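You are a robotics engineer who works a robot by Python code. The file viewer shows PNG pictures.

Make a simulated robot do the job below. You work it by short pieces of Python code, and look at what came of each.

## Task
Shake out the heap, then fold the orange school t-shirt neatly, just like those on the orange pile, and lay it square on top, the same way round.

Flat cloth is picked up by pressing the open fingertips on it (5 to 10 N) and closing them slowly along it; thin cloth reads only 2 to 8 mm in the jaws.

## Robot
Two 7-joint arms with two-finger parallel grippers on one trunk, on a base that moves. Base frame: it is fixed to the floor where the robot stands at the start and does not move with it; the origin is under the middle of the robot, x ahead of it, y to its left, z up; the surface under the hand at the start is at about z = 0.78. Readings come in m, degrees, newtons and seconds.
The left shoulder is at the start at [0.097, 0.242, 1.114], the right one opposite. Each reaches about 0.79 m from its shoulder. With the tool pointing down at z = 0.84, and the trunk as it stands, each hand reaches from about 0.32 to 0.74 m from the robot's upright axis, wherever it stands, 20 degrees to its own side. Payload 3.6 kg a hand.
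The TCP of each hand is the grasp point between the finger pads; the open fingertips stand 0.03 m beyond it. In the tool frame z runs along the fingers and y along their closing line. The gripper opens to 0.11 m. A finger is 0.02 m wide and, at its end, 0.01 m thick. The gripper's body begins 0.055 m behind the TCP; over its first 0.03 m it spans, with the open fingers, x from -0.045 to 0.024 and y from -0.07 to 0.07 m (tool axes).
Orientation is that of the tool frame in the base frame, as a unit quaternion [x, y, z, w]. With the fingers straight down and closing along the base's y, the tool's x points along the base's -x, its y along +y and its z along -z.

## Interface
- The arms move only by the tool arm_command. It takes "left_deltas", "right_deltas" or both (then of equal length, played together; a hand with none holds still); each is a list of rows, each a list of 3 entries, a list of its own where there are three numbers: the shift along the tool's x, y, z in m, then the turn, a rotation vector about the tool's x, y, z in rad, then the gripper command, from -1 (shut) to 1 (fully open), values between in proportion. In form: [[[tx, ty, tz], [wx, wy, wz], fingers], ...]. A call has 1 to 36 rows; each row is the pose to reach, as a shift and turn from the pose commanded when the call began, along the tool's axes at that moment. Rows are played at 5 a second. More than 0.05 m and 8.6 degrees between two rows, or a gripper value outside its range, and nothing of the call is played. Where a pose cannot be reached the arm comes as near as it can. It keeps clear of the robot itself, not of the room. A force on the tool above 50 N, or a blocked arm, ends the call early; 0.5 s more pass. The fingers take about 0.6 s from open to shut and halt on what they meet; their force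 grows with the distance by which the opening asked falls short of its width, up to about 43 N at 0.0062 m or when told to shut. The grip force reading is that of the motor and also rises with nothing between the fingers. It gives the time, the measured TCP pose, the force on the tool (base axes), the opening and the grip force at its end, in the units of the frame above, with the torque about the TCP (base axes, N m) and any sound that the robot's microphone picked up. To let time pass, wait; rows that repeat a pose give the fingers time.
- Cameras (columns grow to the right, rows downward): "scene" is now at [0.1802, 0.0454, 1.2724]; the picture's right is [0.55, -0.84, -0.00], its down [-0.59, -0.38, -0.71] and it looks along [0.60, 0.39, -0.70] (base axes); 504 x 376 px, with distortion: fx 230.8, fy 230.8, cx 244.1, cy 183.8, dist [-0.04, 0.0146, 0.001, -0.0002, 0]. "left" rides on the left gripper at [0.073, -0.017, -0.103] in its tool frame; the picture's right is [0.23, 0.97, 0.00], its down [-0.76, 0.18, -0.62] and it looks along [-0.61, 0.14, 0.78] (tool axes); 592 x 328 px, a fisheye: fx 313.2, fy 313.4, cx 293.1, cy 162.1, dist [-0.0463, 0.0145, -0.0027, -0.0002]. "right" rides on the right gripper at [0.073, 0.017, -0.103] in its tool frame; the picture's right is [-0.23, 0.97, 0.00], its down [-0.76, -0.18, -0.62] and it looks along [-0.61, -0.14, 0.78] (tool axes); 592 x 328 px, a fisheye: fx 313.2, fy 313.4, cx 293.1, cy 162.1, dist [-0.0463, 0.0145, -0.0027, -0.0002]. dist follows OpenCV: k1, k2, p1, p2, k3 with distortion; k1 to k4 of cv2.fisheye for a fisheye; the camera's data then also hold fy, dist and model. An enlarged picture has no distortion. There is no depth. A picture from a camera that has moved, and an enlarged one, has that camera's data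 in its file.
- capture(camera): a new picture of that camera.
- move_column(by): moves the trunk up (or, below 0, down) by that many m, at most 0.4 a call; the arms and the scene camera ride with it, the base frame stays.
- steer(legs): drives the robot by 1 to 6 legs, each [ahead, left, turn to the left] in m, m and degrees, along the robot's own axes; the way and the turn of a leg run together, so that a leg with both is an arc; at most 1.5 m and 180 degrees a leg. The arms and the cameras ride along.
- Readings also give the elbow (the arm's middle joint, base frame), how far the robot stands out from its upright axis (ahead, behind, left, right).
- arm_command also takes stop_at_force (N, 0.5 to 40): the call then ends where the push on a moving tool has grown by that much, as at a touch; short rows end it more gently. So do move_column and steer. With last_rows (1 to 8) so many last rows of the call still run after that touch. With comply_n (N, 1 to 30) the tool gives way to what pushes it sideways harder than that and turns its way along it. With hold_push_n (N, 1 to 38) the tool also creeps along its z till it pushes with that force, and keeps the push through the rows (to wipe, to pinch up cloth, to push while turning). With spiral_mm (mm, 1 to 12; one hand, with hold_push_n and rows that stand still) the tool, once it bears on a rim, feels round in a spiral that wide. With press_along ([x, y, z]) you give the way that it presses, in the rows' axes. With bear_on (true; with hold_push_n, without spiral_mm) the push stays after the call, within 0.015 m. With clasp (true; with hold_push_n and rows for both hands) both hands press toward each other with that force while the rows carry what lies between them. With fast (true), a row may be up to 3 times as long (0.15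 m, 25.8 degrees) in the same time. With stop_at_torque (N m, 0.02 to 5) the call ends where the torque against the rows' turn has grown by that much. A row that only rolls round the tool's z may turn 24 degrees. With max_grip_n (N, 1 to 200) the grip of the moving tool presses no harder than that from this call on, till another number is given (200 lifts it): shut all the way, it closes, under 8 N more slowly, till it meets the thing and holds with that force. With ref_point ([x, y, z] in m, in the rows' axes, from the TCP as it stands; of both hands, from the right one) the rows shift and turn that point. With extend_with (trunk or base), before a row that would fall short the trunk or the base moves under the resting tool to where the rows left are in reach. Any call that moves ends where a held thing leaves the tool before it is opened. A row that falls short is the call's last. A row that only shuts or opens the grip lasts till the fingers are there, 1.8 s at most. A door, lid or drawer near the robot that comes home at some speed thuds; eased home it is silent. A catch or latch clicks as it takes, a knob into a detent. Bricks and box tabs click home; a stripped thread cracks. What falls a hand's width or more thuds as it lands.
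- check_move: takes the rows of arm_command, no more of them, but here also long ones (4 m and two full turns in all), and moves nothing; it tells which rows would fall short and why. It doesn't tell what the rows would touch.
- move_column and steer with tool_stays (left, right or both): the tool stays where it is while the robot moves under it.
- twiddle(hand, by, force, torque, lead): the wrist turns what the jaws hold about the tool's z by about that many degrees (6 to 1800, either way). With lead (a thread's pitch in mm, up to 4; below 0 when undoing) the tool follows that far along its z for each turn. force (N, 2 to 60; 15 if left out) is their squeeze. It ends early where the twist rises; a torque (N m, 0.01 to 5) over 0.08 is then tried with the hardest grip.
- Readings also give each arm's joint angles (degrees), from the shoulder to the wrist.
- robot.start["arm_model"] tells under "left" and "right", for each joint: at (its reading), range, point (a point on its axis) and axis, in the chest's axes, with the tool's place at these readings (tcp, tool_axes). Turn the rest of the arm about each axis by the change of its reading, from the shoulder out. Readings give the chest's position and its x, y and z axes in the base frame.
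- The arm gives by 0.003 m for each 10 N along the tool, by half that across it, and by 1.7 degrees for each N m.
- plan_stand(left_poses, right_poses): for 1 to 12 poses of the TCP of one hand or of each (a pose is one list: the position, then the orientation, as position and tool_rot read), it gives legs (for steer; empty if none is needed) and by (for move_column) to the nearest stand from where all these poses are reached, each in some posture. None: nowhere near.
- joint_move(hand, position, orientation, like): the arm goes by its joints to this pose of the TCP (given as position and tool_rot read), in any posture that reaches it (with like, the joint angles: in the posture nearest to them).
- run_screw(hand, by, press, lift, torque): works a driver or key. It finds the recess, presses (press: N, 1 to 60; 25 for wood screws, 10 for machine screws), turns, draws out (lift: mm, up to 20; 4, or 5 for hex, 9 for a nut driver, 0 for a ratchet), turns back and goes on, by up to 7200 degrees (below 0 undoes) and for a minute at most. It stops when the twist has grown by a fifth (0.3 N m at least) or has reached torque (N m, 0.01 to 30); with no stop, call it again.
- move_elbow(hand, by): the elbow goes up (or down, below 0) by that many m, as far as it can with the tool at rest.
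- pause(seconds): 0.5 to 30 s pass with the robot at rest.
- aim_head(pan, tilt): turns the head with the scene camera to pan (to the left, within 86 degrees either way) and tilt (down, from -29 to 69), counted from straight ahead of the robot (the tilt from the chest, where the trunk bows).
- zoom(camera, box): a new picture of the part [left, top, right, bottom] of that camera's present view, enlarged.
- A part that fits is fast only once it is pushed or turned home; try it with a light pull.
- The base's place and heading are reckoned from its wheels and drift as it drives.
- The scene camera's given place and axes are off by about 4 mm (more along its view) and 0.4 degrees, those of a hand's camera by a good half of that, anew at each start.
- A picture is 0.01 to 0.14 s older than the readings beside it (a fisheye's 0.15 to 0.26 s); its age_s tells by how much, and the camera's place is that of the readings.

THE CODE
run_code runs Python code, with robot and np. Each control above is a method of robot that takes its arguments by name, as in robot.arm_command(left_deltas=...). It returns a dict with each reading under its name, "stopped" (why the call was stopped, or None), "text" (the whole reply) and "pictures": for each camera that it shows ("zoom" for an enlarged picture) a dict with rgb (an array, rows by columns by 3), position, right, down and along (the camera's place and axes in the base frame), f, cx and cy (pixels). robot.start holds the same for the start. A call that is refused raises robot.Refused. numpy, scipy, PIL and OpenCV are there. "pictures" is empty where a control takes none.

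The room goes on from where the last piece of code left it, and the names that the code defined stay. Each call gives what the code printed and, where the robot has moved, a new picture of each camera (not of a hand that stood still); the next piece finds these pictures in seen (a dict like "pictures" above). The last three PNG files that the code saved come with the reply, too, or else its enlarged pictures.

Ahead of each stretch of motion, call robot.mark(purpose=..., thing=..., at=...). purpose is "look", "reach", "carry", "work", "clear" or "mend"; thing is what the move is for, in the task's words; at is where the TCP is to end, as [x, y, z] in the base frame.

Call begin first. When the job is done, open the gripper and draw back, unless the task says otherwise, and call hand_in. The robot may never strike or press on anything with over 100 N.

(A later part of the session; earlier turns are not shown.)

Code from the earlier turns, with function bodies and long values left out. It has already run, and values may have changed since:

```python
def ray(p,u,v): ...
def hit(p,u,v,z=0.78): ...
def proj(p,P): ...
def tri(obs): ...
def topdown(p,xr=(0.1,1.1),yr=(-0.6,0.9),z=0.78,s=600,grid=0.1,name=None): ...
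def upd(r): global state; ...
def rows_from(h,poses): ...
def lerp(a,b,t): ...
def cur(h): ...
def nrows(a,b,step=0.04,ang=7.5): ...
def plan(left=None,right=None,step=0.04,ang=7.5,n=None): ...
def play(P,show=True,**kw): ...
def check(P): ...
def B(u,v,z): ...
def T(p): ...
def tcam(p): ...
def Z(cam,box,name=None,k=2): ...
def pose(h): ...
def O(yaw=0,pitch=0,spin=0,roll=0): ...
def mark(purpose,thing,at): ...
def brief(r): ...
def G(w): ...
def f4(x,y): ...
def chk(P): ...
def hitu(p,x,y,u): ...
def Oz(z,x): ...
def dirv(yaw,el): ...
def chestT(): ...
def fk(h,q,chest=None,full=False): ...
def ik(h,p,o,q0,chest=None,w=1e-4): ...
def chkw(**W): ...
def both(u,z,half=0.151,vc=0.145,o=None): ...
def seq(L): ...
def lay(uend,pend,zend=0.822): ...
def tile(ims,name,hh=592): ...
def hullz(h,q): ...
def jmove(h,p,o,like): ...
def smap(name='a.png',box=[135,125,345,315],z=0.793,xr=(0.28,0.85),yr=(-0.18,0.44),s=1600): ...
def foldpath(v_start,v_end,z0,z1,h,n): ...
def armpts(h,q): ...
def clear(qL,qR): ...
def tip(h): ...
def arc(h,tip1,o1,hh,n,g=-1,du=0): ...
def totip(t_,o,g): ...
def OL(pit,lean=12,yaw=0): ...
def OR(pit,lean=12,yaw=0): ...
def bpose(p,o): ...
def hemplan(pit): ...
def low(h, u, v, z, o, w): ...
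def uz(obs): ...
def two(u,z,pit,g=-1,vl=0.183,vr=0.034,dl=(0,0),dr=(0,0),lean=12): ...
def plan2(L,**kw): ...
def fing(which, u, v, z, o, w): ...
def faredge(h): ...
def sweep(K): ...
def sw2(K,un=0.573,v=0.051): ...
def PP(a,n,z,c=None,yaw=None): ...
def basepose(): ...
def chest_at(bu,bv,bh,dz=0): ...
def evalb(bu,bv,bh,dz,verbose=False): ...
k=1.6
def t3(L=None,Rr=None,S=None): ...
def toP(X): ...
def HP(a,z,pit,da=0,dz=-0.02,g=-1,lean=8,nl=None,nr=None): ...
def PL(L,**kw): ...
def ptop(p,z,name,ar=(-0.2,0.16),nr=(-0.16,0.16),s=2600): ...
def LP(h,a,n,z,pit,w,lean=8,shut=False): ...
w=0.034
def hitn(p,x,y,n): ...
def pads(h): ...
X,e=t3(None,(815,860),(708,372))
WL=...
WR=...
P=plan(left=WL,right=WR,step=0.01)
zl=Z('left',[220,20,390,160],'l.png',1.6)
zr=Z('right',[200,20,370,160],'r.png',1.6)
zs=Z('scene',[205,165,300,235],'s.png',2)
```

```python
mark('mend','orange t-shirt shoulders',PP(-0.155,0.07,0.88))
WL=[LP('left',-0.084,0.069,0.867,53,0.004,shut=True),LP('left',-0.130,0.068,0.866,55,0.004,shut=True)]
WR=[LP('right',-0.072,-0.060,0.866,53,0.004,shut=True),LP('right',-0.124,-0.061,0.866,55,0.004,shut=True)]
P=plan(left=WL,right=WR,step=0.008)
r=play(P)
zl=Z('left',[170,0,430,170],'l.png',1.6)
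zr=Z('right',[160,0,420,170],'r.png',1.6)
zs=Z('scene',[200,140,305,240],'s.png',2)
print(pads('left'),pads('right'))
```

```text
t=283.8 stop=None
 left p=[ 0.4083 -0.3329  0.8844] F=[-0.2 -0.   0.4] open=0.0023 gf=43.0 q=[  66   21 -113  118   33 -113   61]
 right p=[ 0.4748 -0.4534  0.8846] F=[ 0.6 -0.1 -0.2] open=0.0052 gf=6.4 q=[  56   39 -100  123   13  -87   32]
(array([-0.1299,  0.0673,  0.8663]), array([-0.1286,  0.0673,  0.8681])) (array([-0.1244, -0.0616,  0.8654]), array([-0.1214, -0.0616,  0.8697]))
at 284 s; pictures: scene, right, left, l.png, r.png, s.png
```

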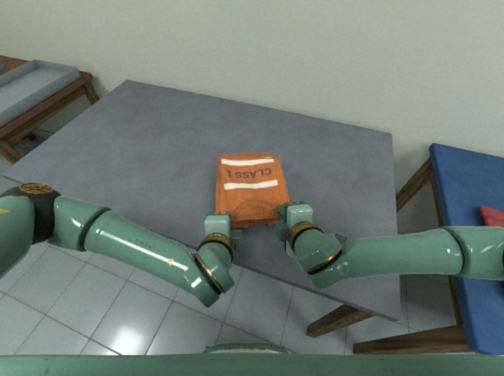

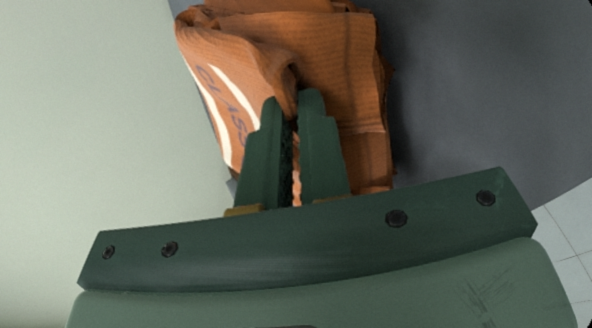

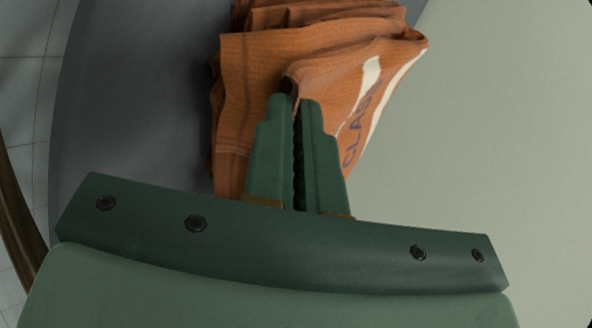

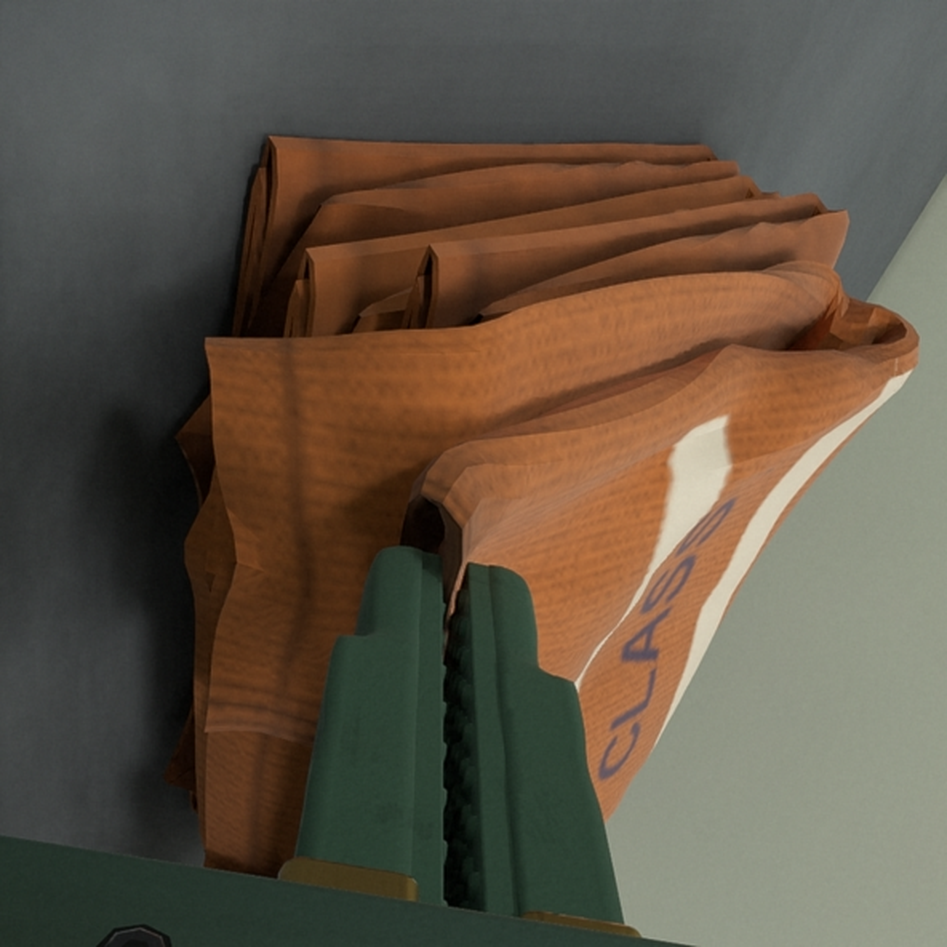

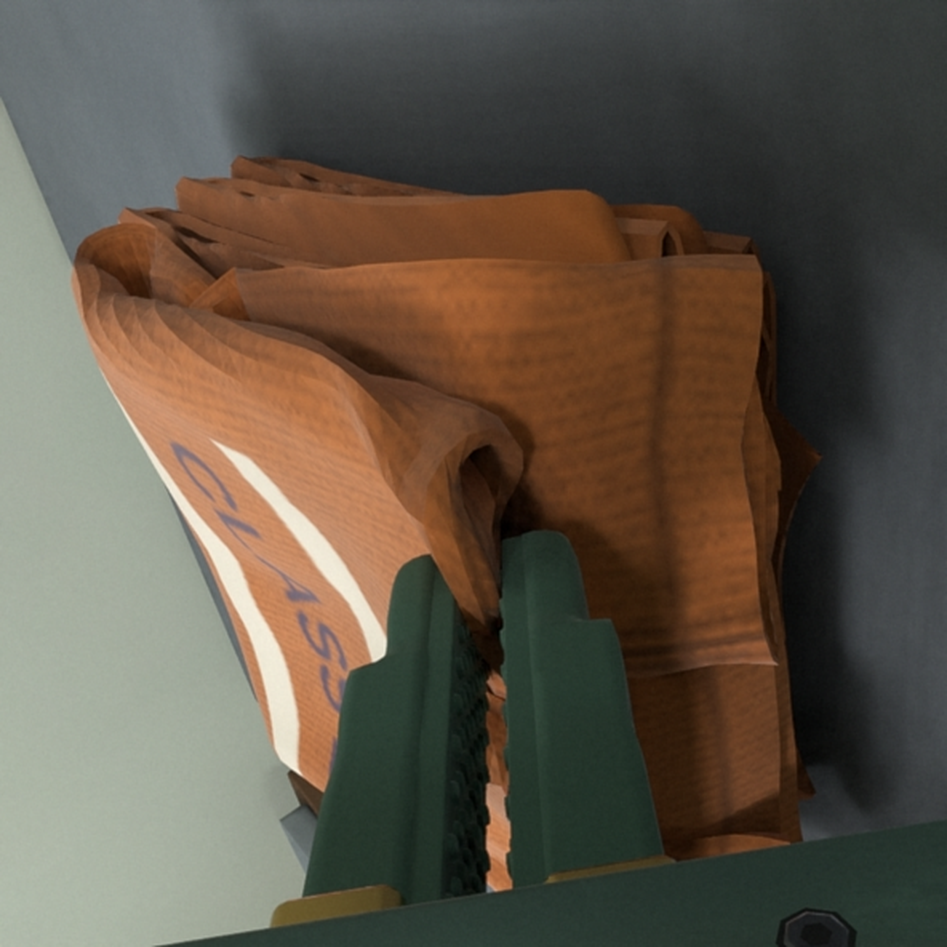

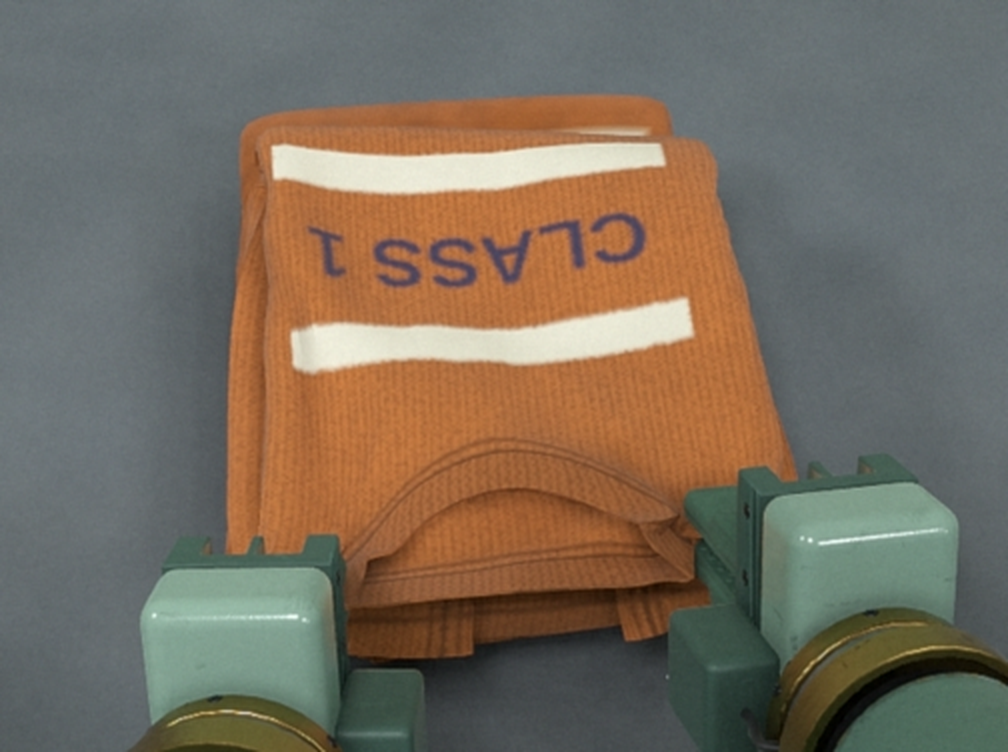

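```python
for n,a_ in dict(st1L=((725,420),None,(293,335)),st2L=((908,375),None,(273,150)),foldL=((905,330),None,(262,132)),flapL=((207,730),(None),(472,655)),
   st1R=(None,(213,440),(688,302)),foldR=(None,(78,265),(712,150)),flapR=(None,(777,665),(625,640))).items():
    X,e=t3(*a_); print(n,e,toP(X))
print('hemL',[hitn(zl,206/k,339/k,n) for n in (0.088,0.093,0.098)])
print('hemR',[hitn(zr,760/k,258/k,n) for n in (-0.088,-0.093,-0.098)])
print('shL',[hitn(zl,422/k,497/k,n) for n in (0.08,0.086)])
print('shR',[hitn(zr,475/k,450/k,n) for n in (-0.085,-0.09)])
for n,(x,y,z) in dict(far_mid=(480,128,0.88),backneck=(500,590,0.868),collar=(500,438,0.872),hemmid=(550,637,0.84),sideL=(265,400,0.87),sideLlow=(228,400,0.852),sideR=(770,380,0.865)).items():
    print(n,toP(hit(zs,x/2,y/2,z)))
z1=Z('left',[340,0,440,90],'l.png',1.4)
z2=Z('right',[160,0,260,90],'r.png',1.4)
```

```text
st1L [0.0021 0.0021] [-0.0256  0.0728  0.8708]
st2L [0.0029 0.0029] [0.0501 0.0761 0.8919]
foldL [0.0032 0.0032] [0.0694 0.0805 0.8826]
flapL [0.0005 0.0005] [-0.1423  0.0173  0.8318]
st1R [0.0053 0.0053] [-0.0291 -0.0701  0.876 ]
foldR [0.0074 0.0074] [ 0.054  -0.0927  0.8686]
flapR [0.0036 0.0036] [-0.1438 -0.0364  0.8309]
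hemL [array([-0.1335,  0.088 ,  0.8167]), array([-0.1409,  0.093 ,  0.8243]), array([-0.1483,  0.098 ,  0.8319])]
hemR [array([-0.1197, -0.088 ,  0.8018]), array([-0.1284, -0.093 ,  0.8113]), array([-0.137 , -0.098 ,  0.8208])]
shL [array([-0.1266,  0.08  ,  0.8574]), array([-0.1351,  0.086 ,  0.8625])]
shR [array([-0.1199, -0.085 ,  0.861 ]), array([-0.1282, -0.09  ,  0.8656])]
far_mid [ 0.0689 -0.0047  0.88  ]
backneck [-0.1369  0.008   0.868 ]
collar [-0.0777  0.002   0.872 ]
hemmid [-0.1413 -0.0099  0.84  ]
sideL [-0.0527  0.0856  0.87  ]
sideLlow [-0.0385  0.1007  0.852 ]
sideR [-0.0552 -0.1015  0.865 ]
at 284 s; pictures: l.png, r.png
```

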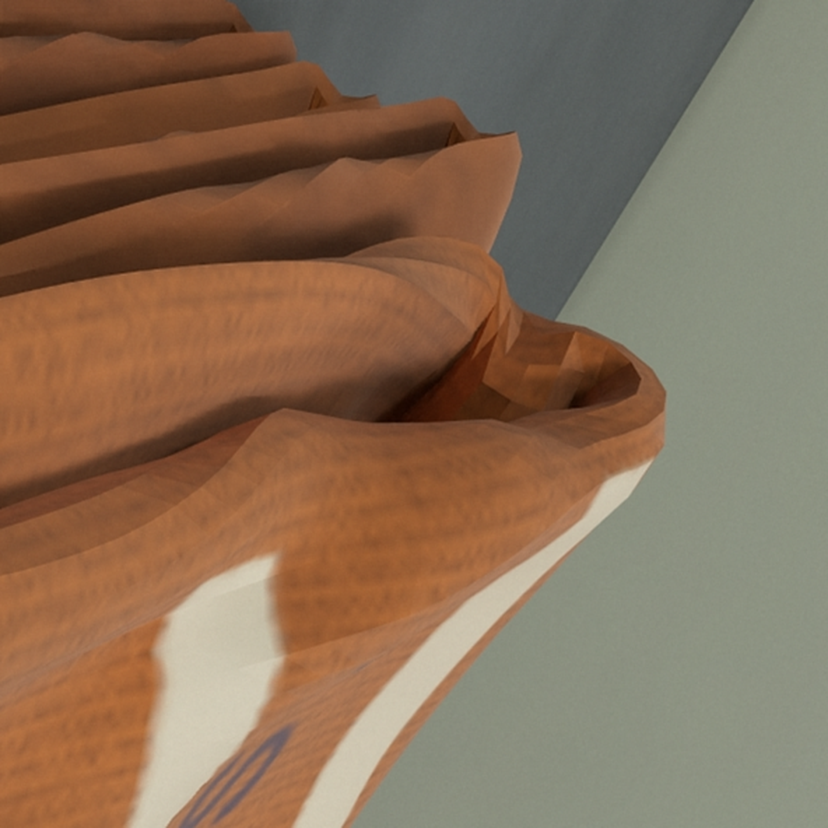

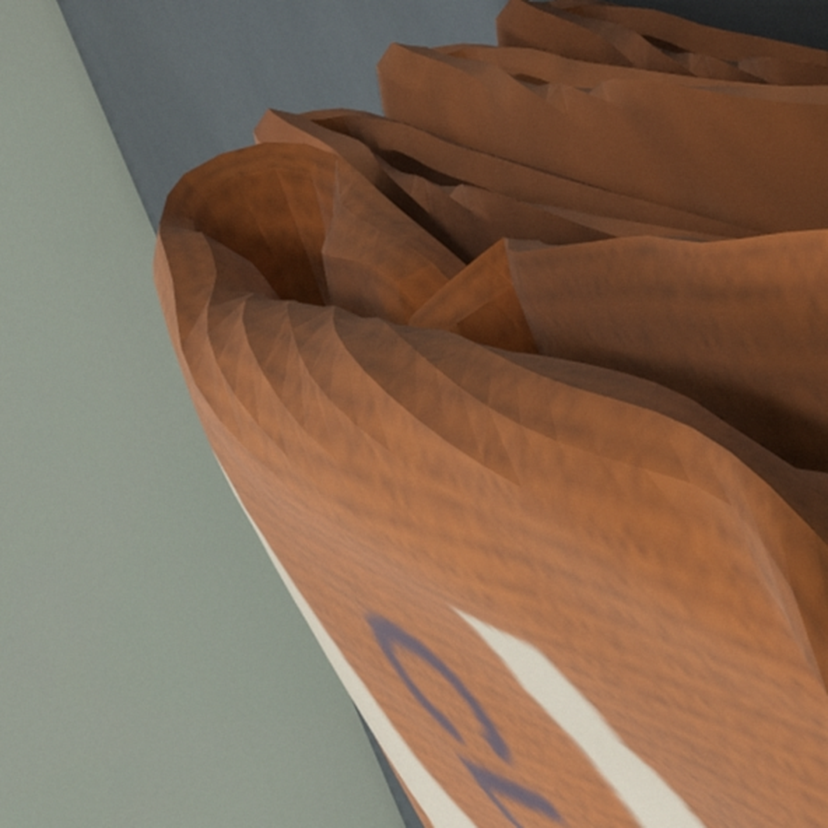

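```python
WL=[LP('left',-0.144,0.069,0.861,57,0.004,shut=True)]
WR=[LP('right',-0.139,-0.060,0.861,57,0.004,shut=True)]
r=play(plan(left=WL,right=WR,step=0.008))
r=play(plan(left=[(None,None,G(0.018))],right=[(None,None,G(0.018))]),show=False)
mark('mend','folded orange t-shirt',PP(-0.14,0.07,0.865))
WL=[LP('left',-0.185,0.069,0.856,60,0.022),LP('left',-0.186,0.070,0.825,62,0.06),LP('left',-0.172,0.070,0.810,62,0.085),LP('left',-0.152,0.070,0.809,62,0.085)]
WR=[LP('right',-0.183,-0.061,0.856,60,0.022),LP('right',-0.186,-0.066,0.825,62,0.06),LP('right',-0.172,-0.068,0.810,62,0.085),LP('right',-0.152,-0.068,0.809,62,0.085)]
P=plan(left=WL,right=WR,step=[0.012,0.012,0.012,0.012],n=[0,3,2,0])
t_=chk(P); print(len(P['left']),t_)
if 'every row' in t_: r=play(P)
zl=Z('left',[150,0,430,200],'l.png',1.6)
zr=Z('right',[160,0,440,200],'r.png',1.6)
zs=Z('scene',[200,140,305,245],'s.png',2)
print(pads('left'),pads('right'))
```

```text
t=285.4 stop=None
 left p=[ 0.3944 -0.3369  0.8792] F=[-0.4 -0.1  0.4] open=0.0023 gf=43.4 q=[  63   20 -114  118   30 -119   64]
 right p=[ 0.4606 -0.4583  0.8789] F=[ 0.4 -0.3 -0.1] open=0.0052 gf=6.6 q=[  53   39 -101  123    8  -90   34]
11 every row is in reach
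t=293.2 stop=None
 left p=[ 0.4039 -0.3329  0.8611] F=[0.1 0.2 0.4] open=0.0853 gf=0.0 q=[  64   18 -119  112   24 -117   67]
 right p=[ 0.4677 -0.4641  0.8611] F=[ 0.1 -0.5 -0.3] open=0.0853 gf=0.0 q=[  52   38 -104  118   -2  -88   39]
(array([-0.1513,  0.0693,  0.8095]), array([-0.1111,  0.0695,  0.8847])) (array([-0.1518, -0.0684,  0.8095]), array([-0.1121, -0.0683,  0.885 ]))
at 293 s; pictures: scene, right, left, l.png, r.png, s.png
```

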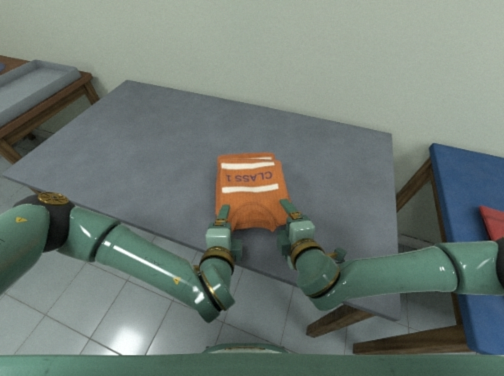

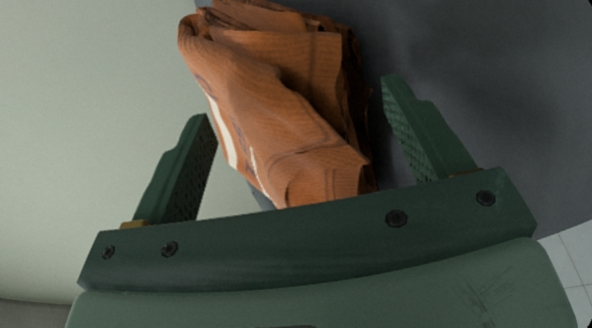

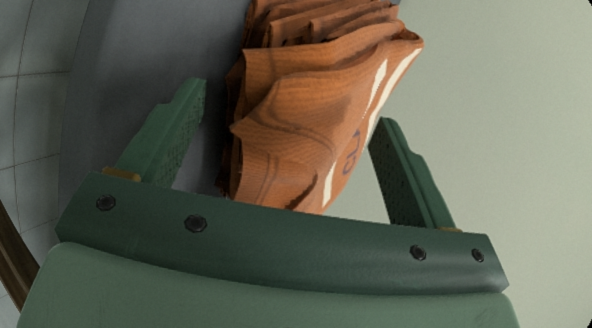

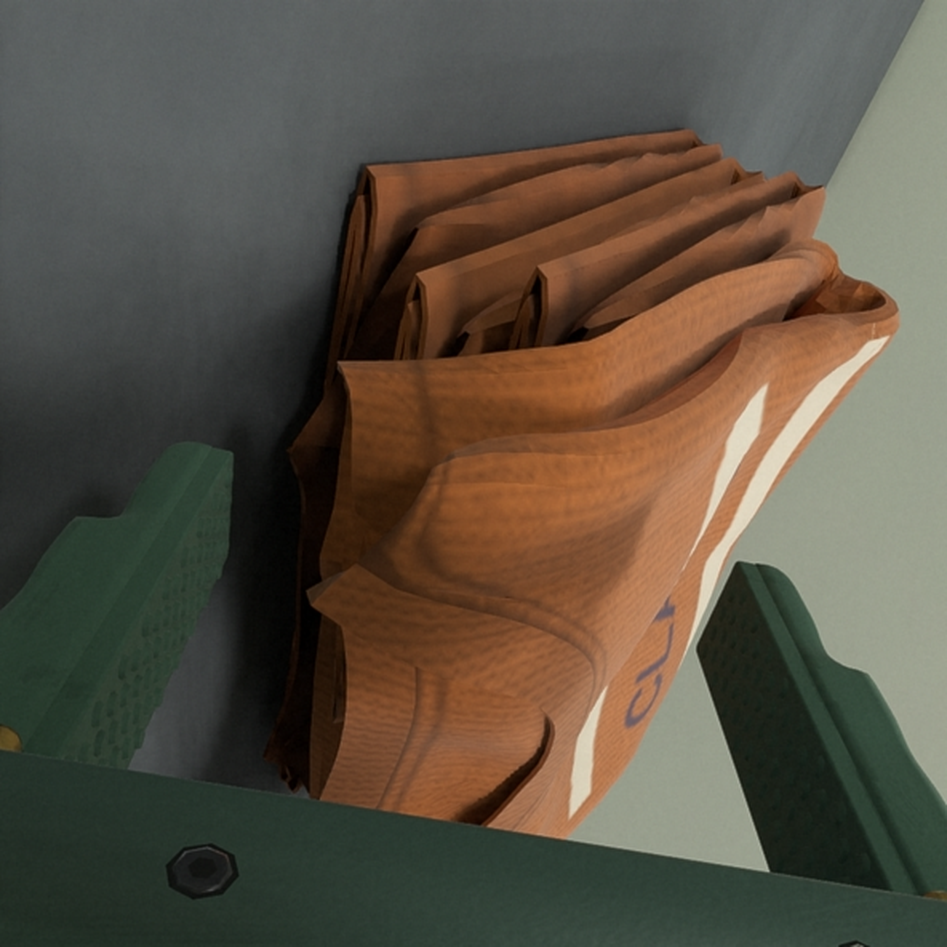

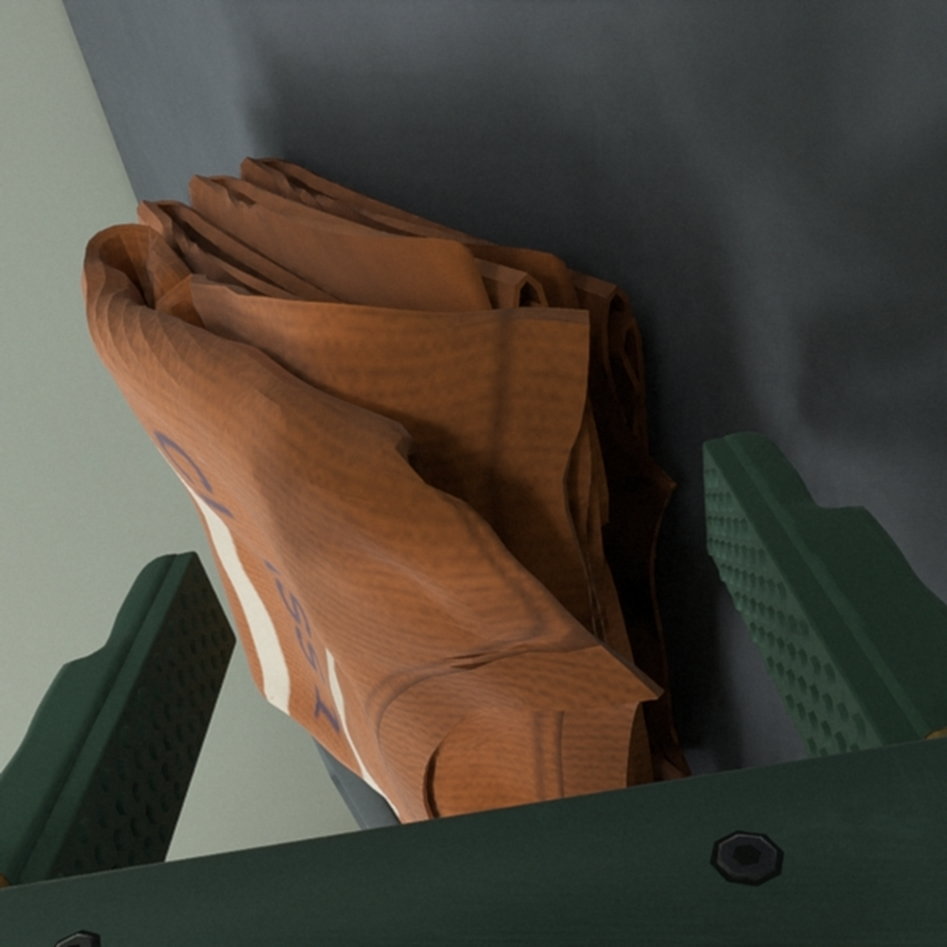

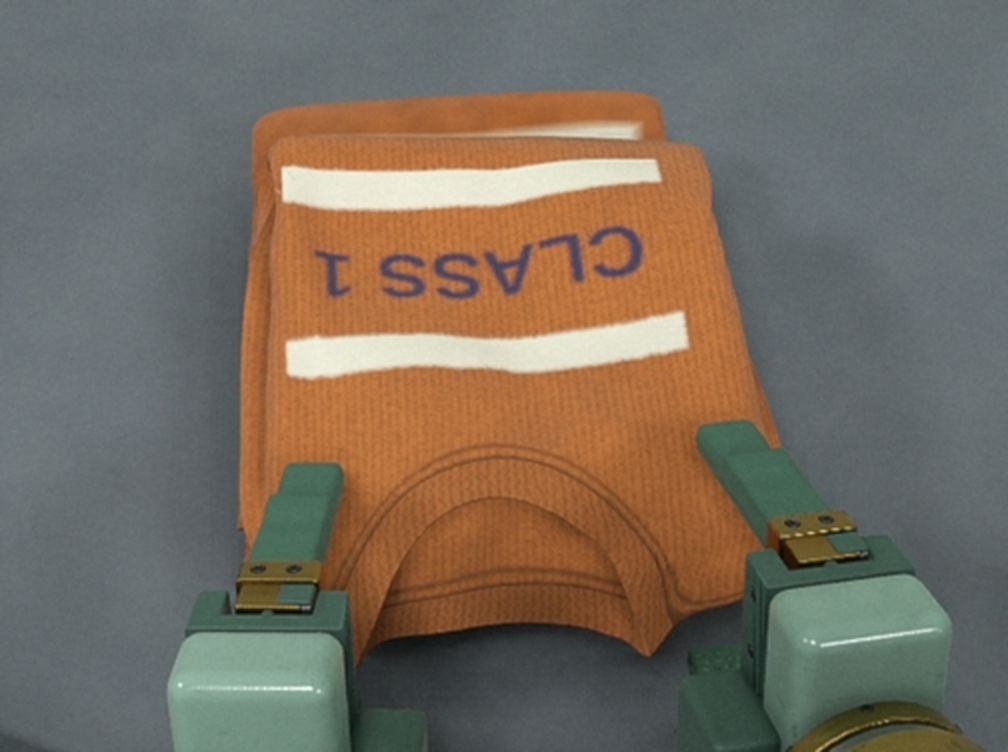

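```python
for n,a_ in dict(neckL=((308,597),None,(357,662)),neckR=(None,(662,694),(649,656)),st1L=((767,385),None,(287,342)),st2L=((888,337),None,(283,167)),foldL=((888,300),None,(272,142))).items():
    X,e=t3(*a_); print(n,e,toP(X))
print('hemL',[hitn(zl,338/k,362/k,n) for n in (0.088,0.093,0.098)])
print('hemL mid',[hitn(zl,320/k,555/k,n) for n in (0.05,0.06,0.07)])
print('hemR',[hitn(zr,588/k,312/k,n) for n in (-0.093,-0.098,-0.103)])
print('hemR low',[hitn(zr,608/k,520/k,n) for n in (-0.05,-0.06,-0.07)])
print('shL',[hitn(zl,437/k,465/k,n) for n in (0.082,0.088)])
print('shR',[hitn(zr,410/k,440/k,n) for n in (-0.094,-0.10)])
print('pile necks',hitn(zl,290/k,452/k,0.05),hitn(zr,676/k,485/k,-0.052))
print(toP(hit(zs,480/2,137/2,0.88)),toP(hit(zs,690/2,146/2,0.875)),toP(hit(zs,550/2,92/2,0.845)))
z1=Z('left',[195,40,295,150],'l.png',1.4)
z2=Z('right',[300,20,410,150],'r.png',1.4)
```

```text
neckL [0.0012 0.0012] [-0.1531  0.0606  0.8281]
neckR [0.0027 0.0027] [-0.1612 -0.045   0.8281]
st1L [0.0018 0.0018] [-0.0353  0.0793  0.8698]
st2L [0.0023 0.0023] [0.041  0.0773 0.8878]
foldL [0.0028 0.0028] [0.0609 0.0814 0.8821]
hemL [array([-0.1303,  0.088 ,  0.8126]), array([-0.1383,  0.093 ,  0.8179]), array([-0.1464,  0.098 ,  0.8233])]
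hemL mid [array([-0.1335,  0.05  ,  0.8156]), array([-0.1438,  0.06  ,  0.8223]), array([-0.154 ,  0.07  ,  0.8291])]
hemR [array([-0.1239, -0.093 ,  0.8074]), array([-0.1334, -0.098 ,  0.8137]), array([-0.1429, -0.103 ,  0.82  ])]
hemR low [array([-0.1236, -0.05  ,  0.8077]), array([-0.135 , -0.06  ,  0.8153]), array([-0.1465, -0.07  ,  0.8228])]
shL [array([-0.1342,  0.082 ,  0.8364]), array([-0.1429,  0.088 ,  0.8405])]
shR [array([-0.1367, -0.094 ,  0.849 ]), array([-0.1471, -0.1   ,  0.8527])]
pile necks [-0.1102  0.05    0.7895] [-0.1266 -0.052   0.7927]
[ 0.0602 -0.0036  0.88  ] [ 0.0524 -0.0928  0.875 ] [ 0.1199 -0.0425  0.845 ]
at 293 s; pictures: l.png, r.png
```

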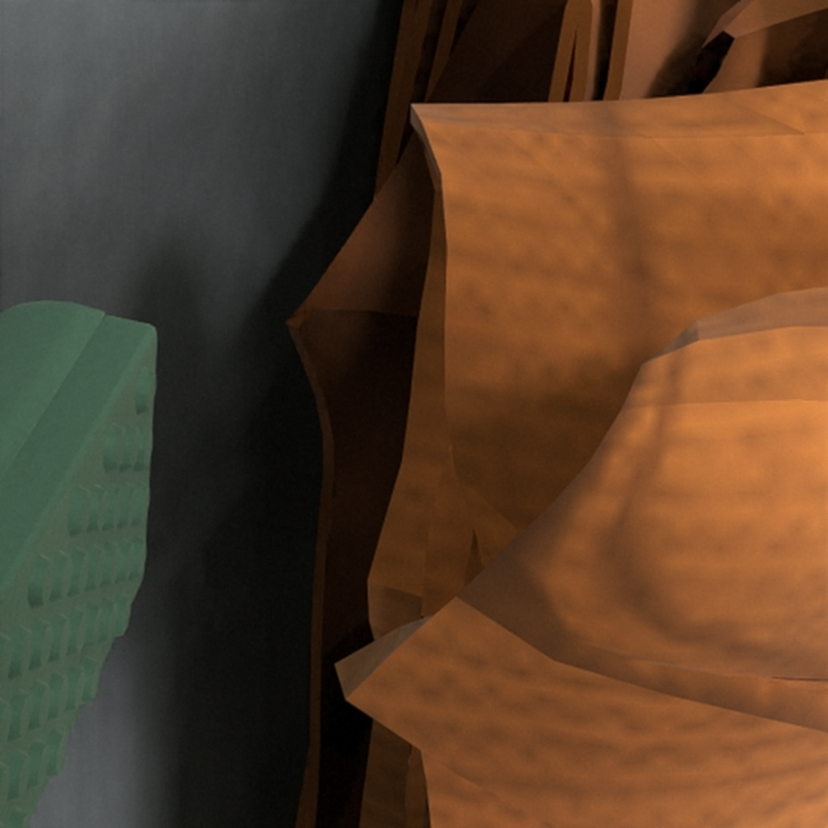

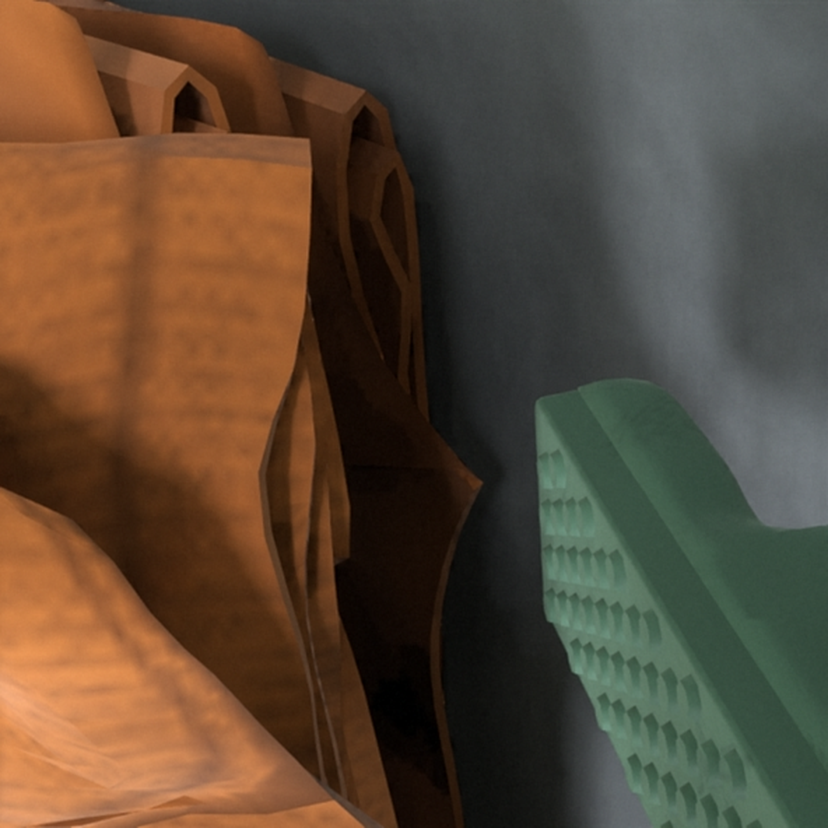

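```python
WL=[LP('left',-0.143,0.070,0.8045,63,0.092),LP('left',-0.125,0.070,0.806,63,0.092),LP('left',-0.124,0.070,0.828,62,0.066),LP('left',-0.121,0.070,0.849,61,0.042),LP('left',-0.115,0.070,0.855,60,0.034)]
WR=[LP('right',-0.144,-0.068,0.8045,63,0.092),LP('right',-0.128,-0.069,0.806,63,0.092),LP('right',-0.127,-0.069,0.828,62,0.066),LP('right',-0.123,-0.068,0.850,61,0.042),LP('right',-0.115,-0.067,0.856,60,0.034)]
P=plan(left=WL,right=WR,step=0.007,n=[0,0,3,3,2])
t_=chk(P); print(len(P['left']),t_)
if 'every row' in t_: r=play(P)
zl=Z('left',[210,20,390,170],'l.png',1.6)
zr=Z('right',[200,20,380,170],'r.png',1.6)
zs=Z('scene',[200,140,305,245],'s.png',2)
print(pads('left'),pads('right'))
```

```text
13 every row is in reach
t=296.2 stop=None
 left p=[ 0.4255 -0.3214  0.8841] F=[-0.5 -0.1  0. ] open=0.0319 gf=0.5 q=[  69   19 -117  114   29 -113   64]
 right p=[ 0.4897 -0.4514  0.8847] F=[ 0.2 -0.5 -0.2] open=0.0331 gf=0.1 q=[  57   39 -102  120    6  -85   34]
(array([-0.1151,  0.0702,  0.8555]), array([-0.0993,  0.0701,  0.8832])) (array([-0.1156, -0.0666,  0.8555]), array([-0.099 , -0.0664,  0.8841]))
at 297 s; pictures: scene, right, left, l.png, r.png, s.png
```

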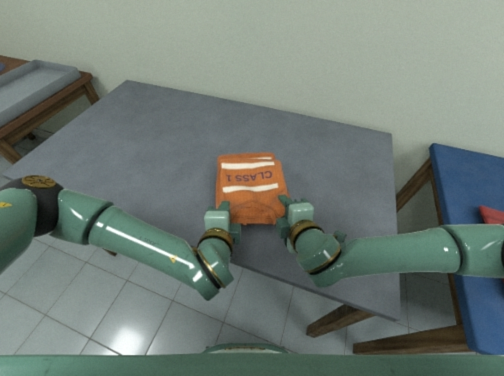

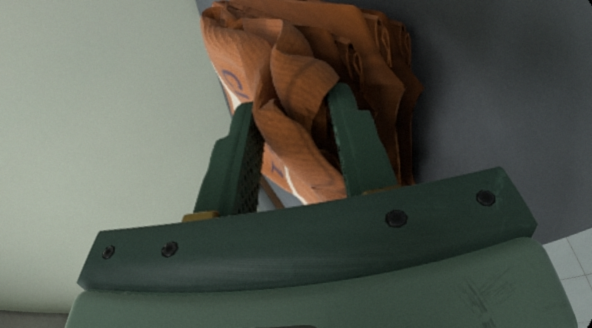

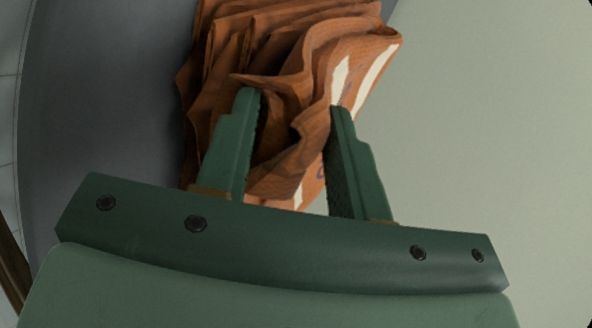

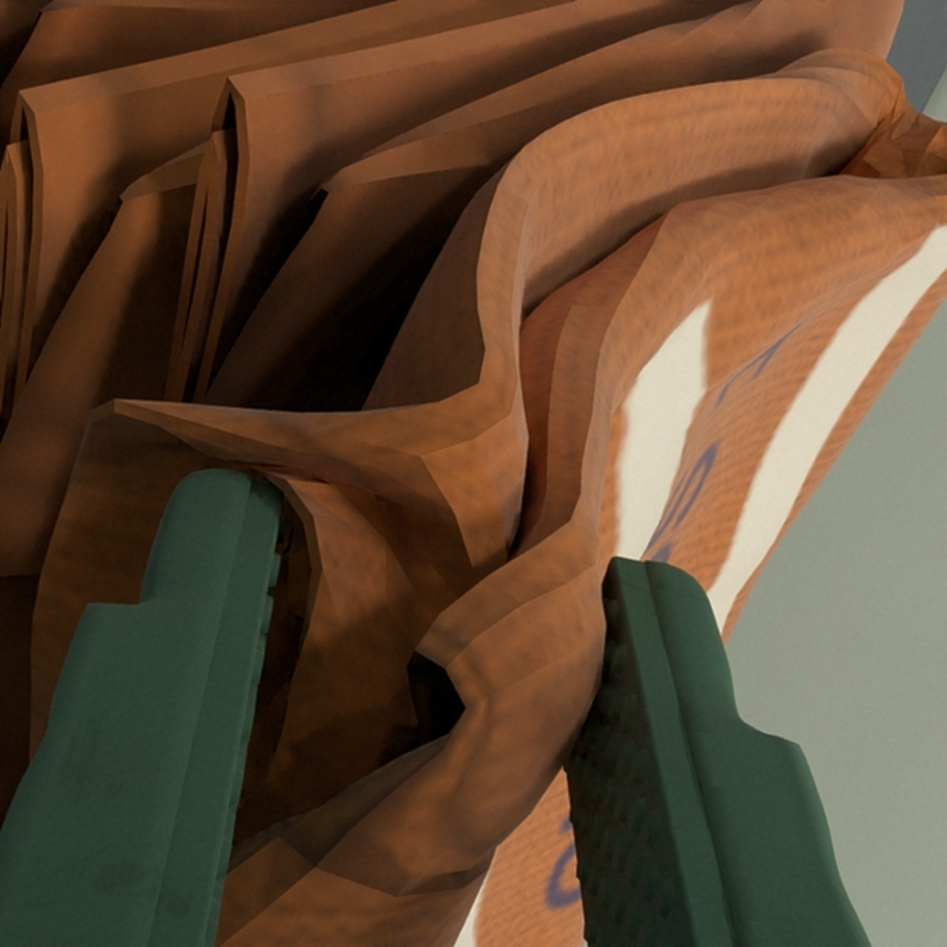

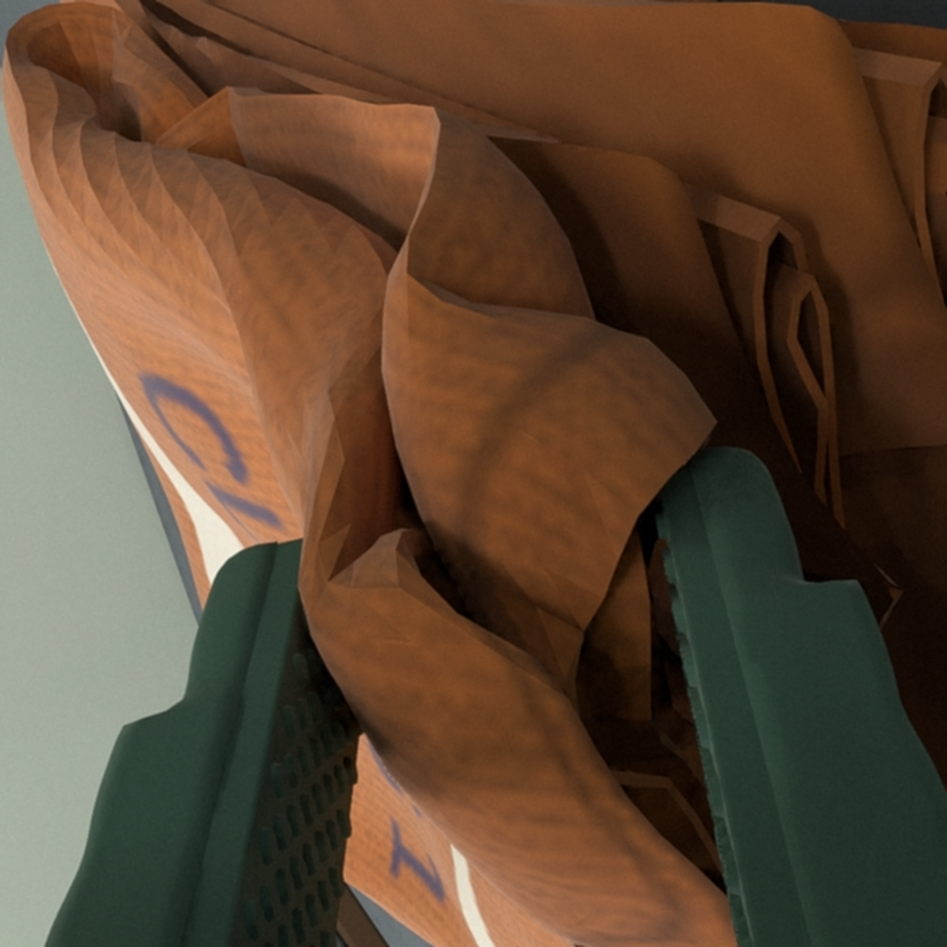

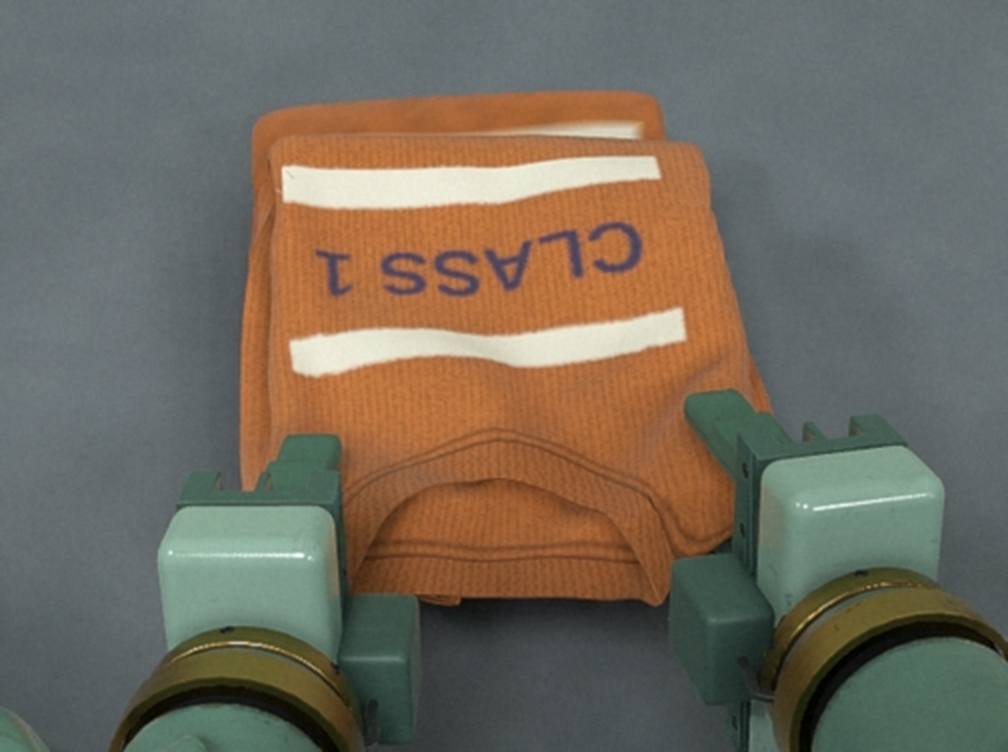

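```python
WL=[LP('left',-0.128,0.070,0.849,61,0.045),LP('left',-0.147,0.070,0.836,61,0.058),LP('left',-0.168,0.071,0.822,60,0.072),LP('left',-0.192,0.074,0.822,57,0.072)]
WR=[LP('right',-0.129,-0.067,0.849,61,0.045),LP('right',-0.148,-0.068,0.836,61,0.058),LP('right',-0.170,-0.069,0.822,60,0.072),LP('right',-0.196,-0.072,0.822,57,0.072)]
P=plan(left=WL,right=WR,step=0.011,n=[2,2,2,2])
t_=chk(P); print(len(P['left']),t_)
if 'every row' in t_: r=play(P)
zl=Z('left',[170,0,430,200],'l.png',1.6)
zr=Z('right',[160,0,420,200],'r.png',1.6)
zs=Z('scene',[200,140,305,245],'s.png',2)
print(pads('left'),pads('right'))
```

```text
9 every row is in reach
t=299.1 stop=None
 left p=[ 0.366  -0.3468  0.8683] F=[-0.1 -0.2  0. ] open=0.0718 gf=0.0 q=[  60   20 -116  120   29 -123   67]
 right p=[ 0.4313 -0.4868  0.8686] F=[ 0.4 -0.5 -0.2] open=0.0722 gf=0.0 q=[  49   42 -104  127    2  -93   37]
(array([-0.1922,  0.0738,  0.822 ]), array([-0.153 ,  0.0735,  0.8821])) (array([-0.1956, -0.0724,  0.8222]), array([-0.1564, -0.0726,  0.8828]))
at 299 s; pictures: scene, right, left, l.png, r.png, s.png
```

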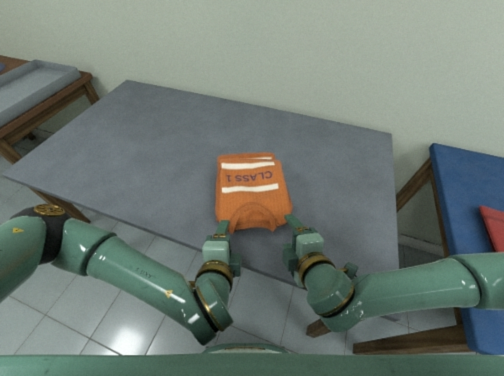

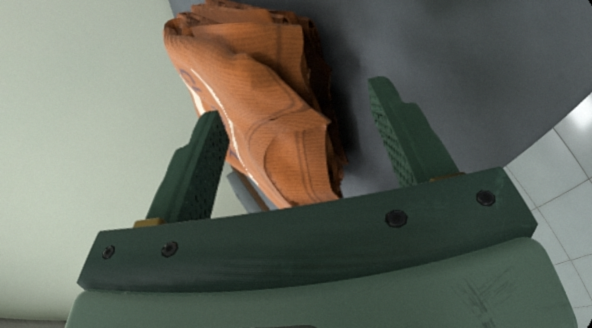

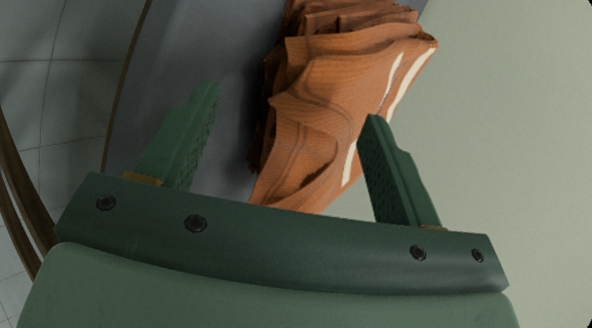

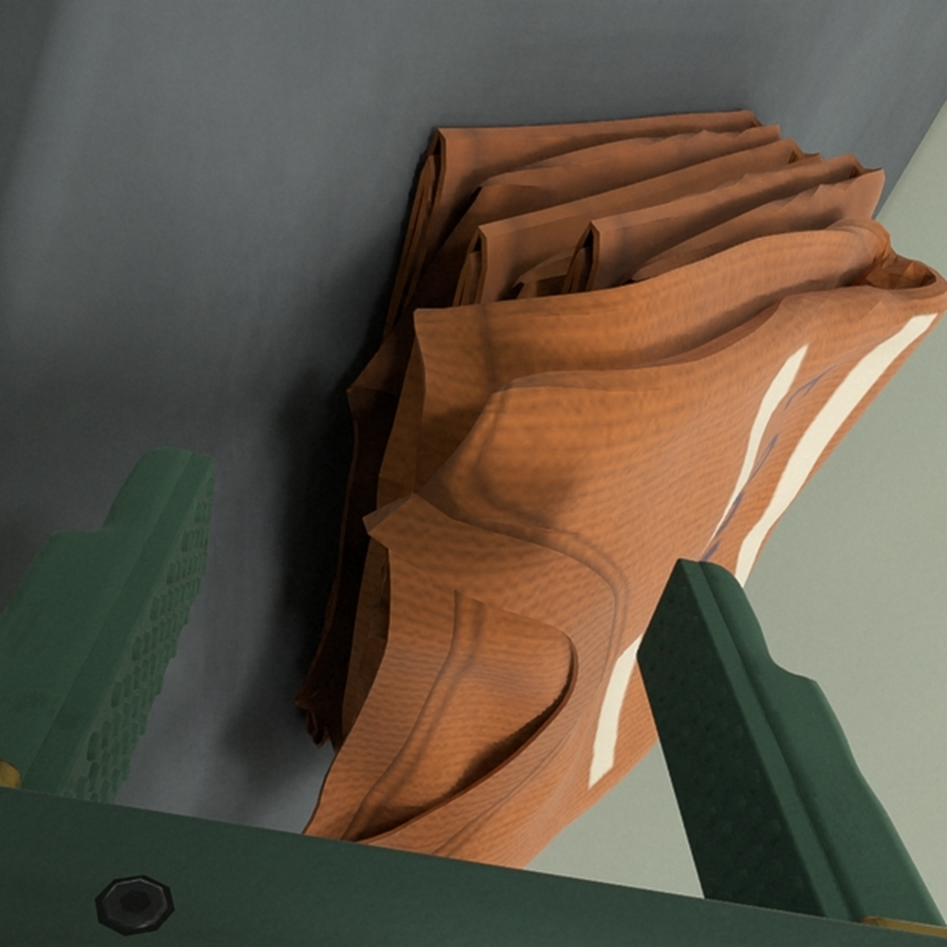

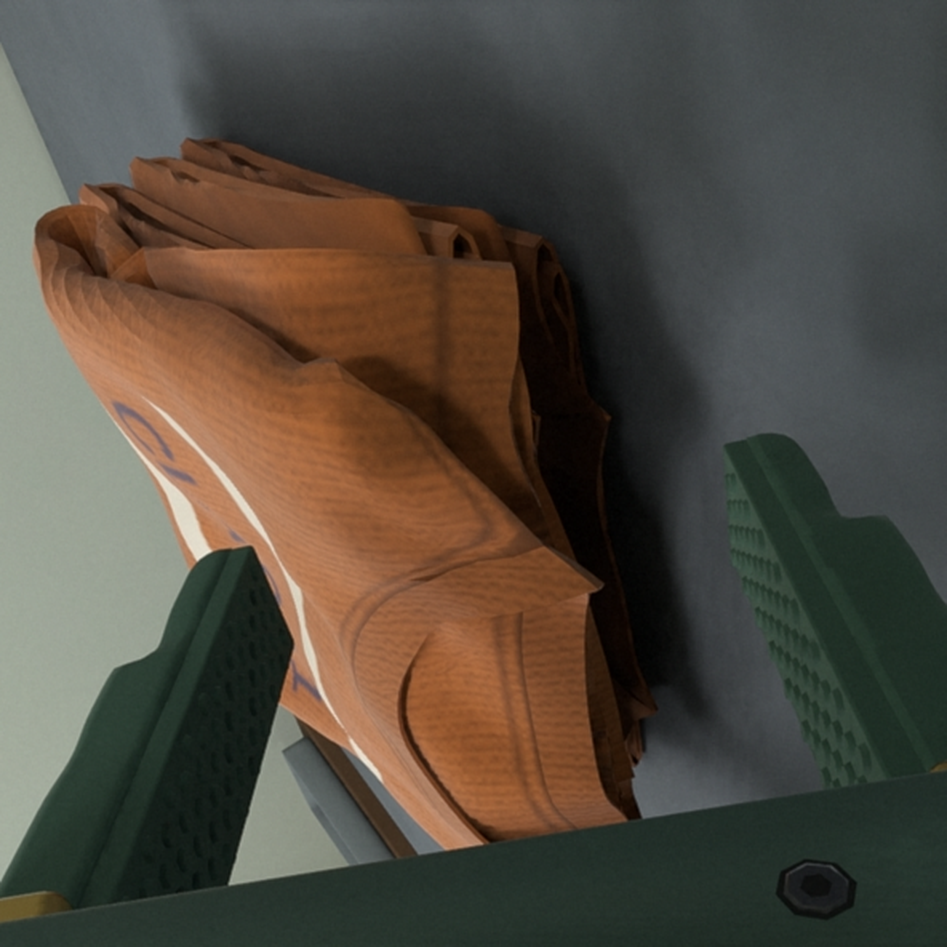

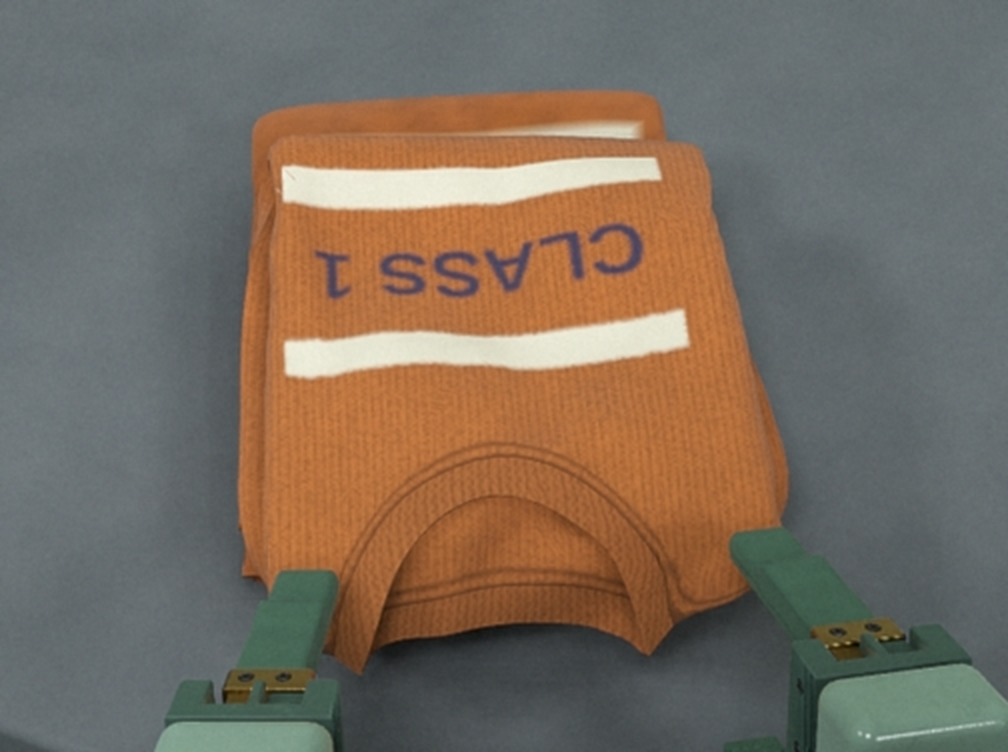

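```python
mark('mend','folded orange t-shirt',PP(0.055,0.058,0.93))
g2=G(0.058)
L=[HP(-0.178,0.895,48,0,0,G(0.066),nl=0.074,nr=-0.073),HP(-0.14,0.93,36,0,0,g2,nl=0.07,nr=-0.07),HP(-0.03,0.935,18,-0.003,0,g2,7,nl=0.063,nr=-0.068),HP(0.045,0.918,5,-0.006,0,g2,6,nl=0.058,nr=-0.067),HP(0.056,0.903,3,-0.006,0,g2,6,nl=0.058,nr=-0.067)]
P=PL(L,step=0.03)
t_=chk(P); print(len(P['left']),t_)
L2=L+[HP(0.056,0.86,0,-0.006,0,g2,6,nl=0.058,nr=-0.067),HP(0.09,0.862,0,0,0,-1,6,nl=0.064,nr=-0.061),HP(0.12,0.872,8,0,0,-1,6,nl=0.064,nr=-0.061)]
print(chkw(left=[x[0] for x in L2],right=[x[1] for x in L2]))
if 'every row' in t_: r=play(P)
zl=Z('left',[170,0,430,200],'l.png',1.6)
zr=Z('right',[160,0,420,200],'r.png',1.6)
zs=Z('scene',[200,120,305,235],'s.png',2)
print(toP(tip('left')),toP(tip('right')))
```

```text
12 every row is in reach
left hand would fall short: row 7, 8 (row 7: the arm is stretched; short by 0.032 m and 0.0 degrees; the last pose is in reach with the trunk moved by -0.15 m; with extend_with the robot looks for a place from which the rows are in reach)
right hand would fall short: row 7, 8 (row 7: the arm is stretched; short by 0.037 m and 0.0 degrees; the last pose is in reach with the trunk moved by -0.2 m; with extend_with the robot looks for a place from which the rows are in reach)
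t=302.7 stop=None
 left p=[ 0.5993 -0.2491  0.932 ] F=[-0.4  0.1 -0.1] open=0.0578 gf=0.0 q=[  90    2 -105   42  123  -81  -24]
 right p=[ 0.6526 -0.3697  0.9324] F=[-0.3  0.1  0.1] open=0.0581 gf=0.1 q=[ 80   6 -79  43 105 -95 -31]
[0.0563 0.0588 0.9022] [ 0.0506 -0.0664  0.9026]
at 303 s; pictures: scene, right, left, l.png, r.png, s.png
```

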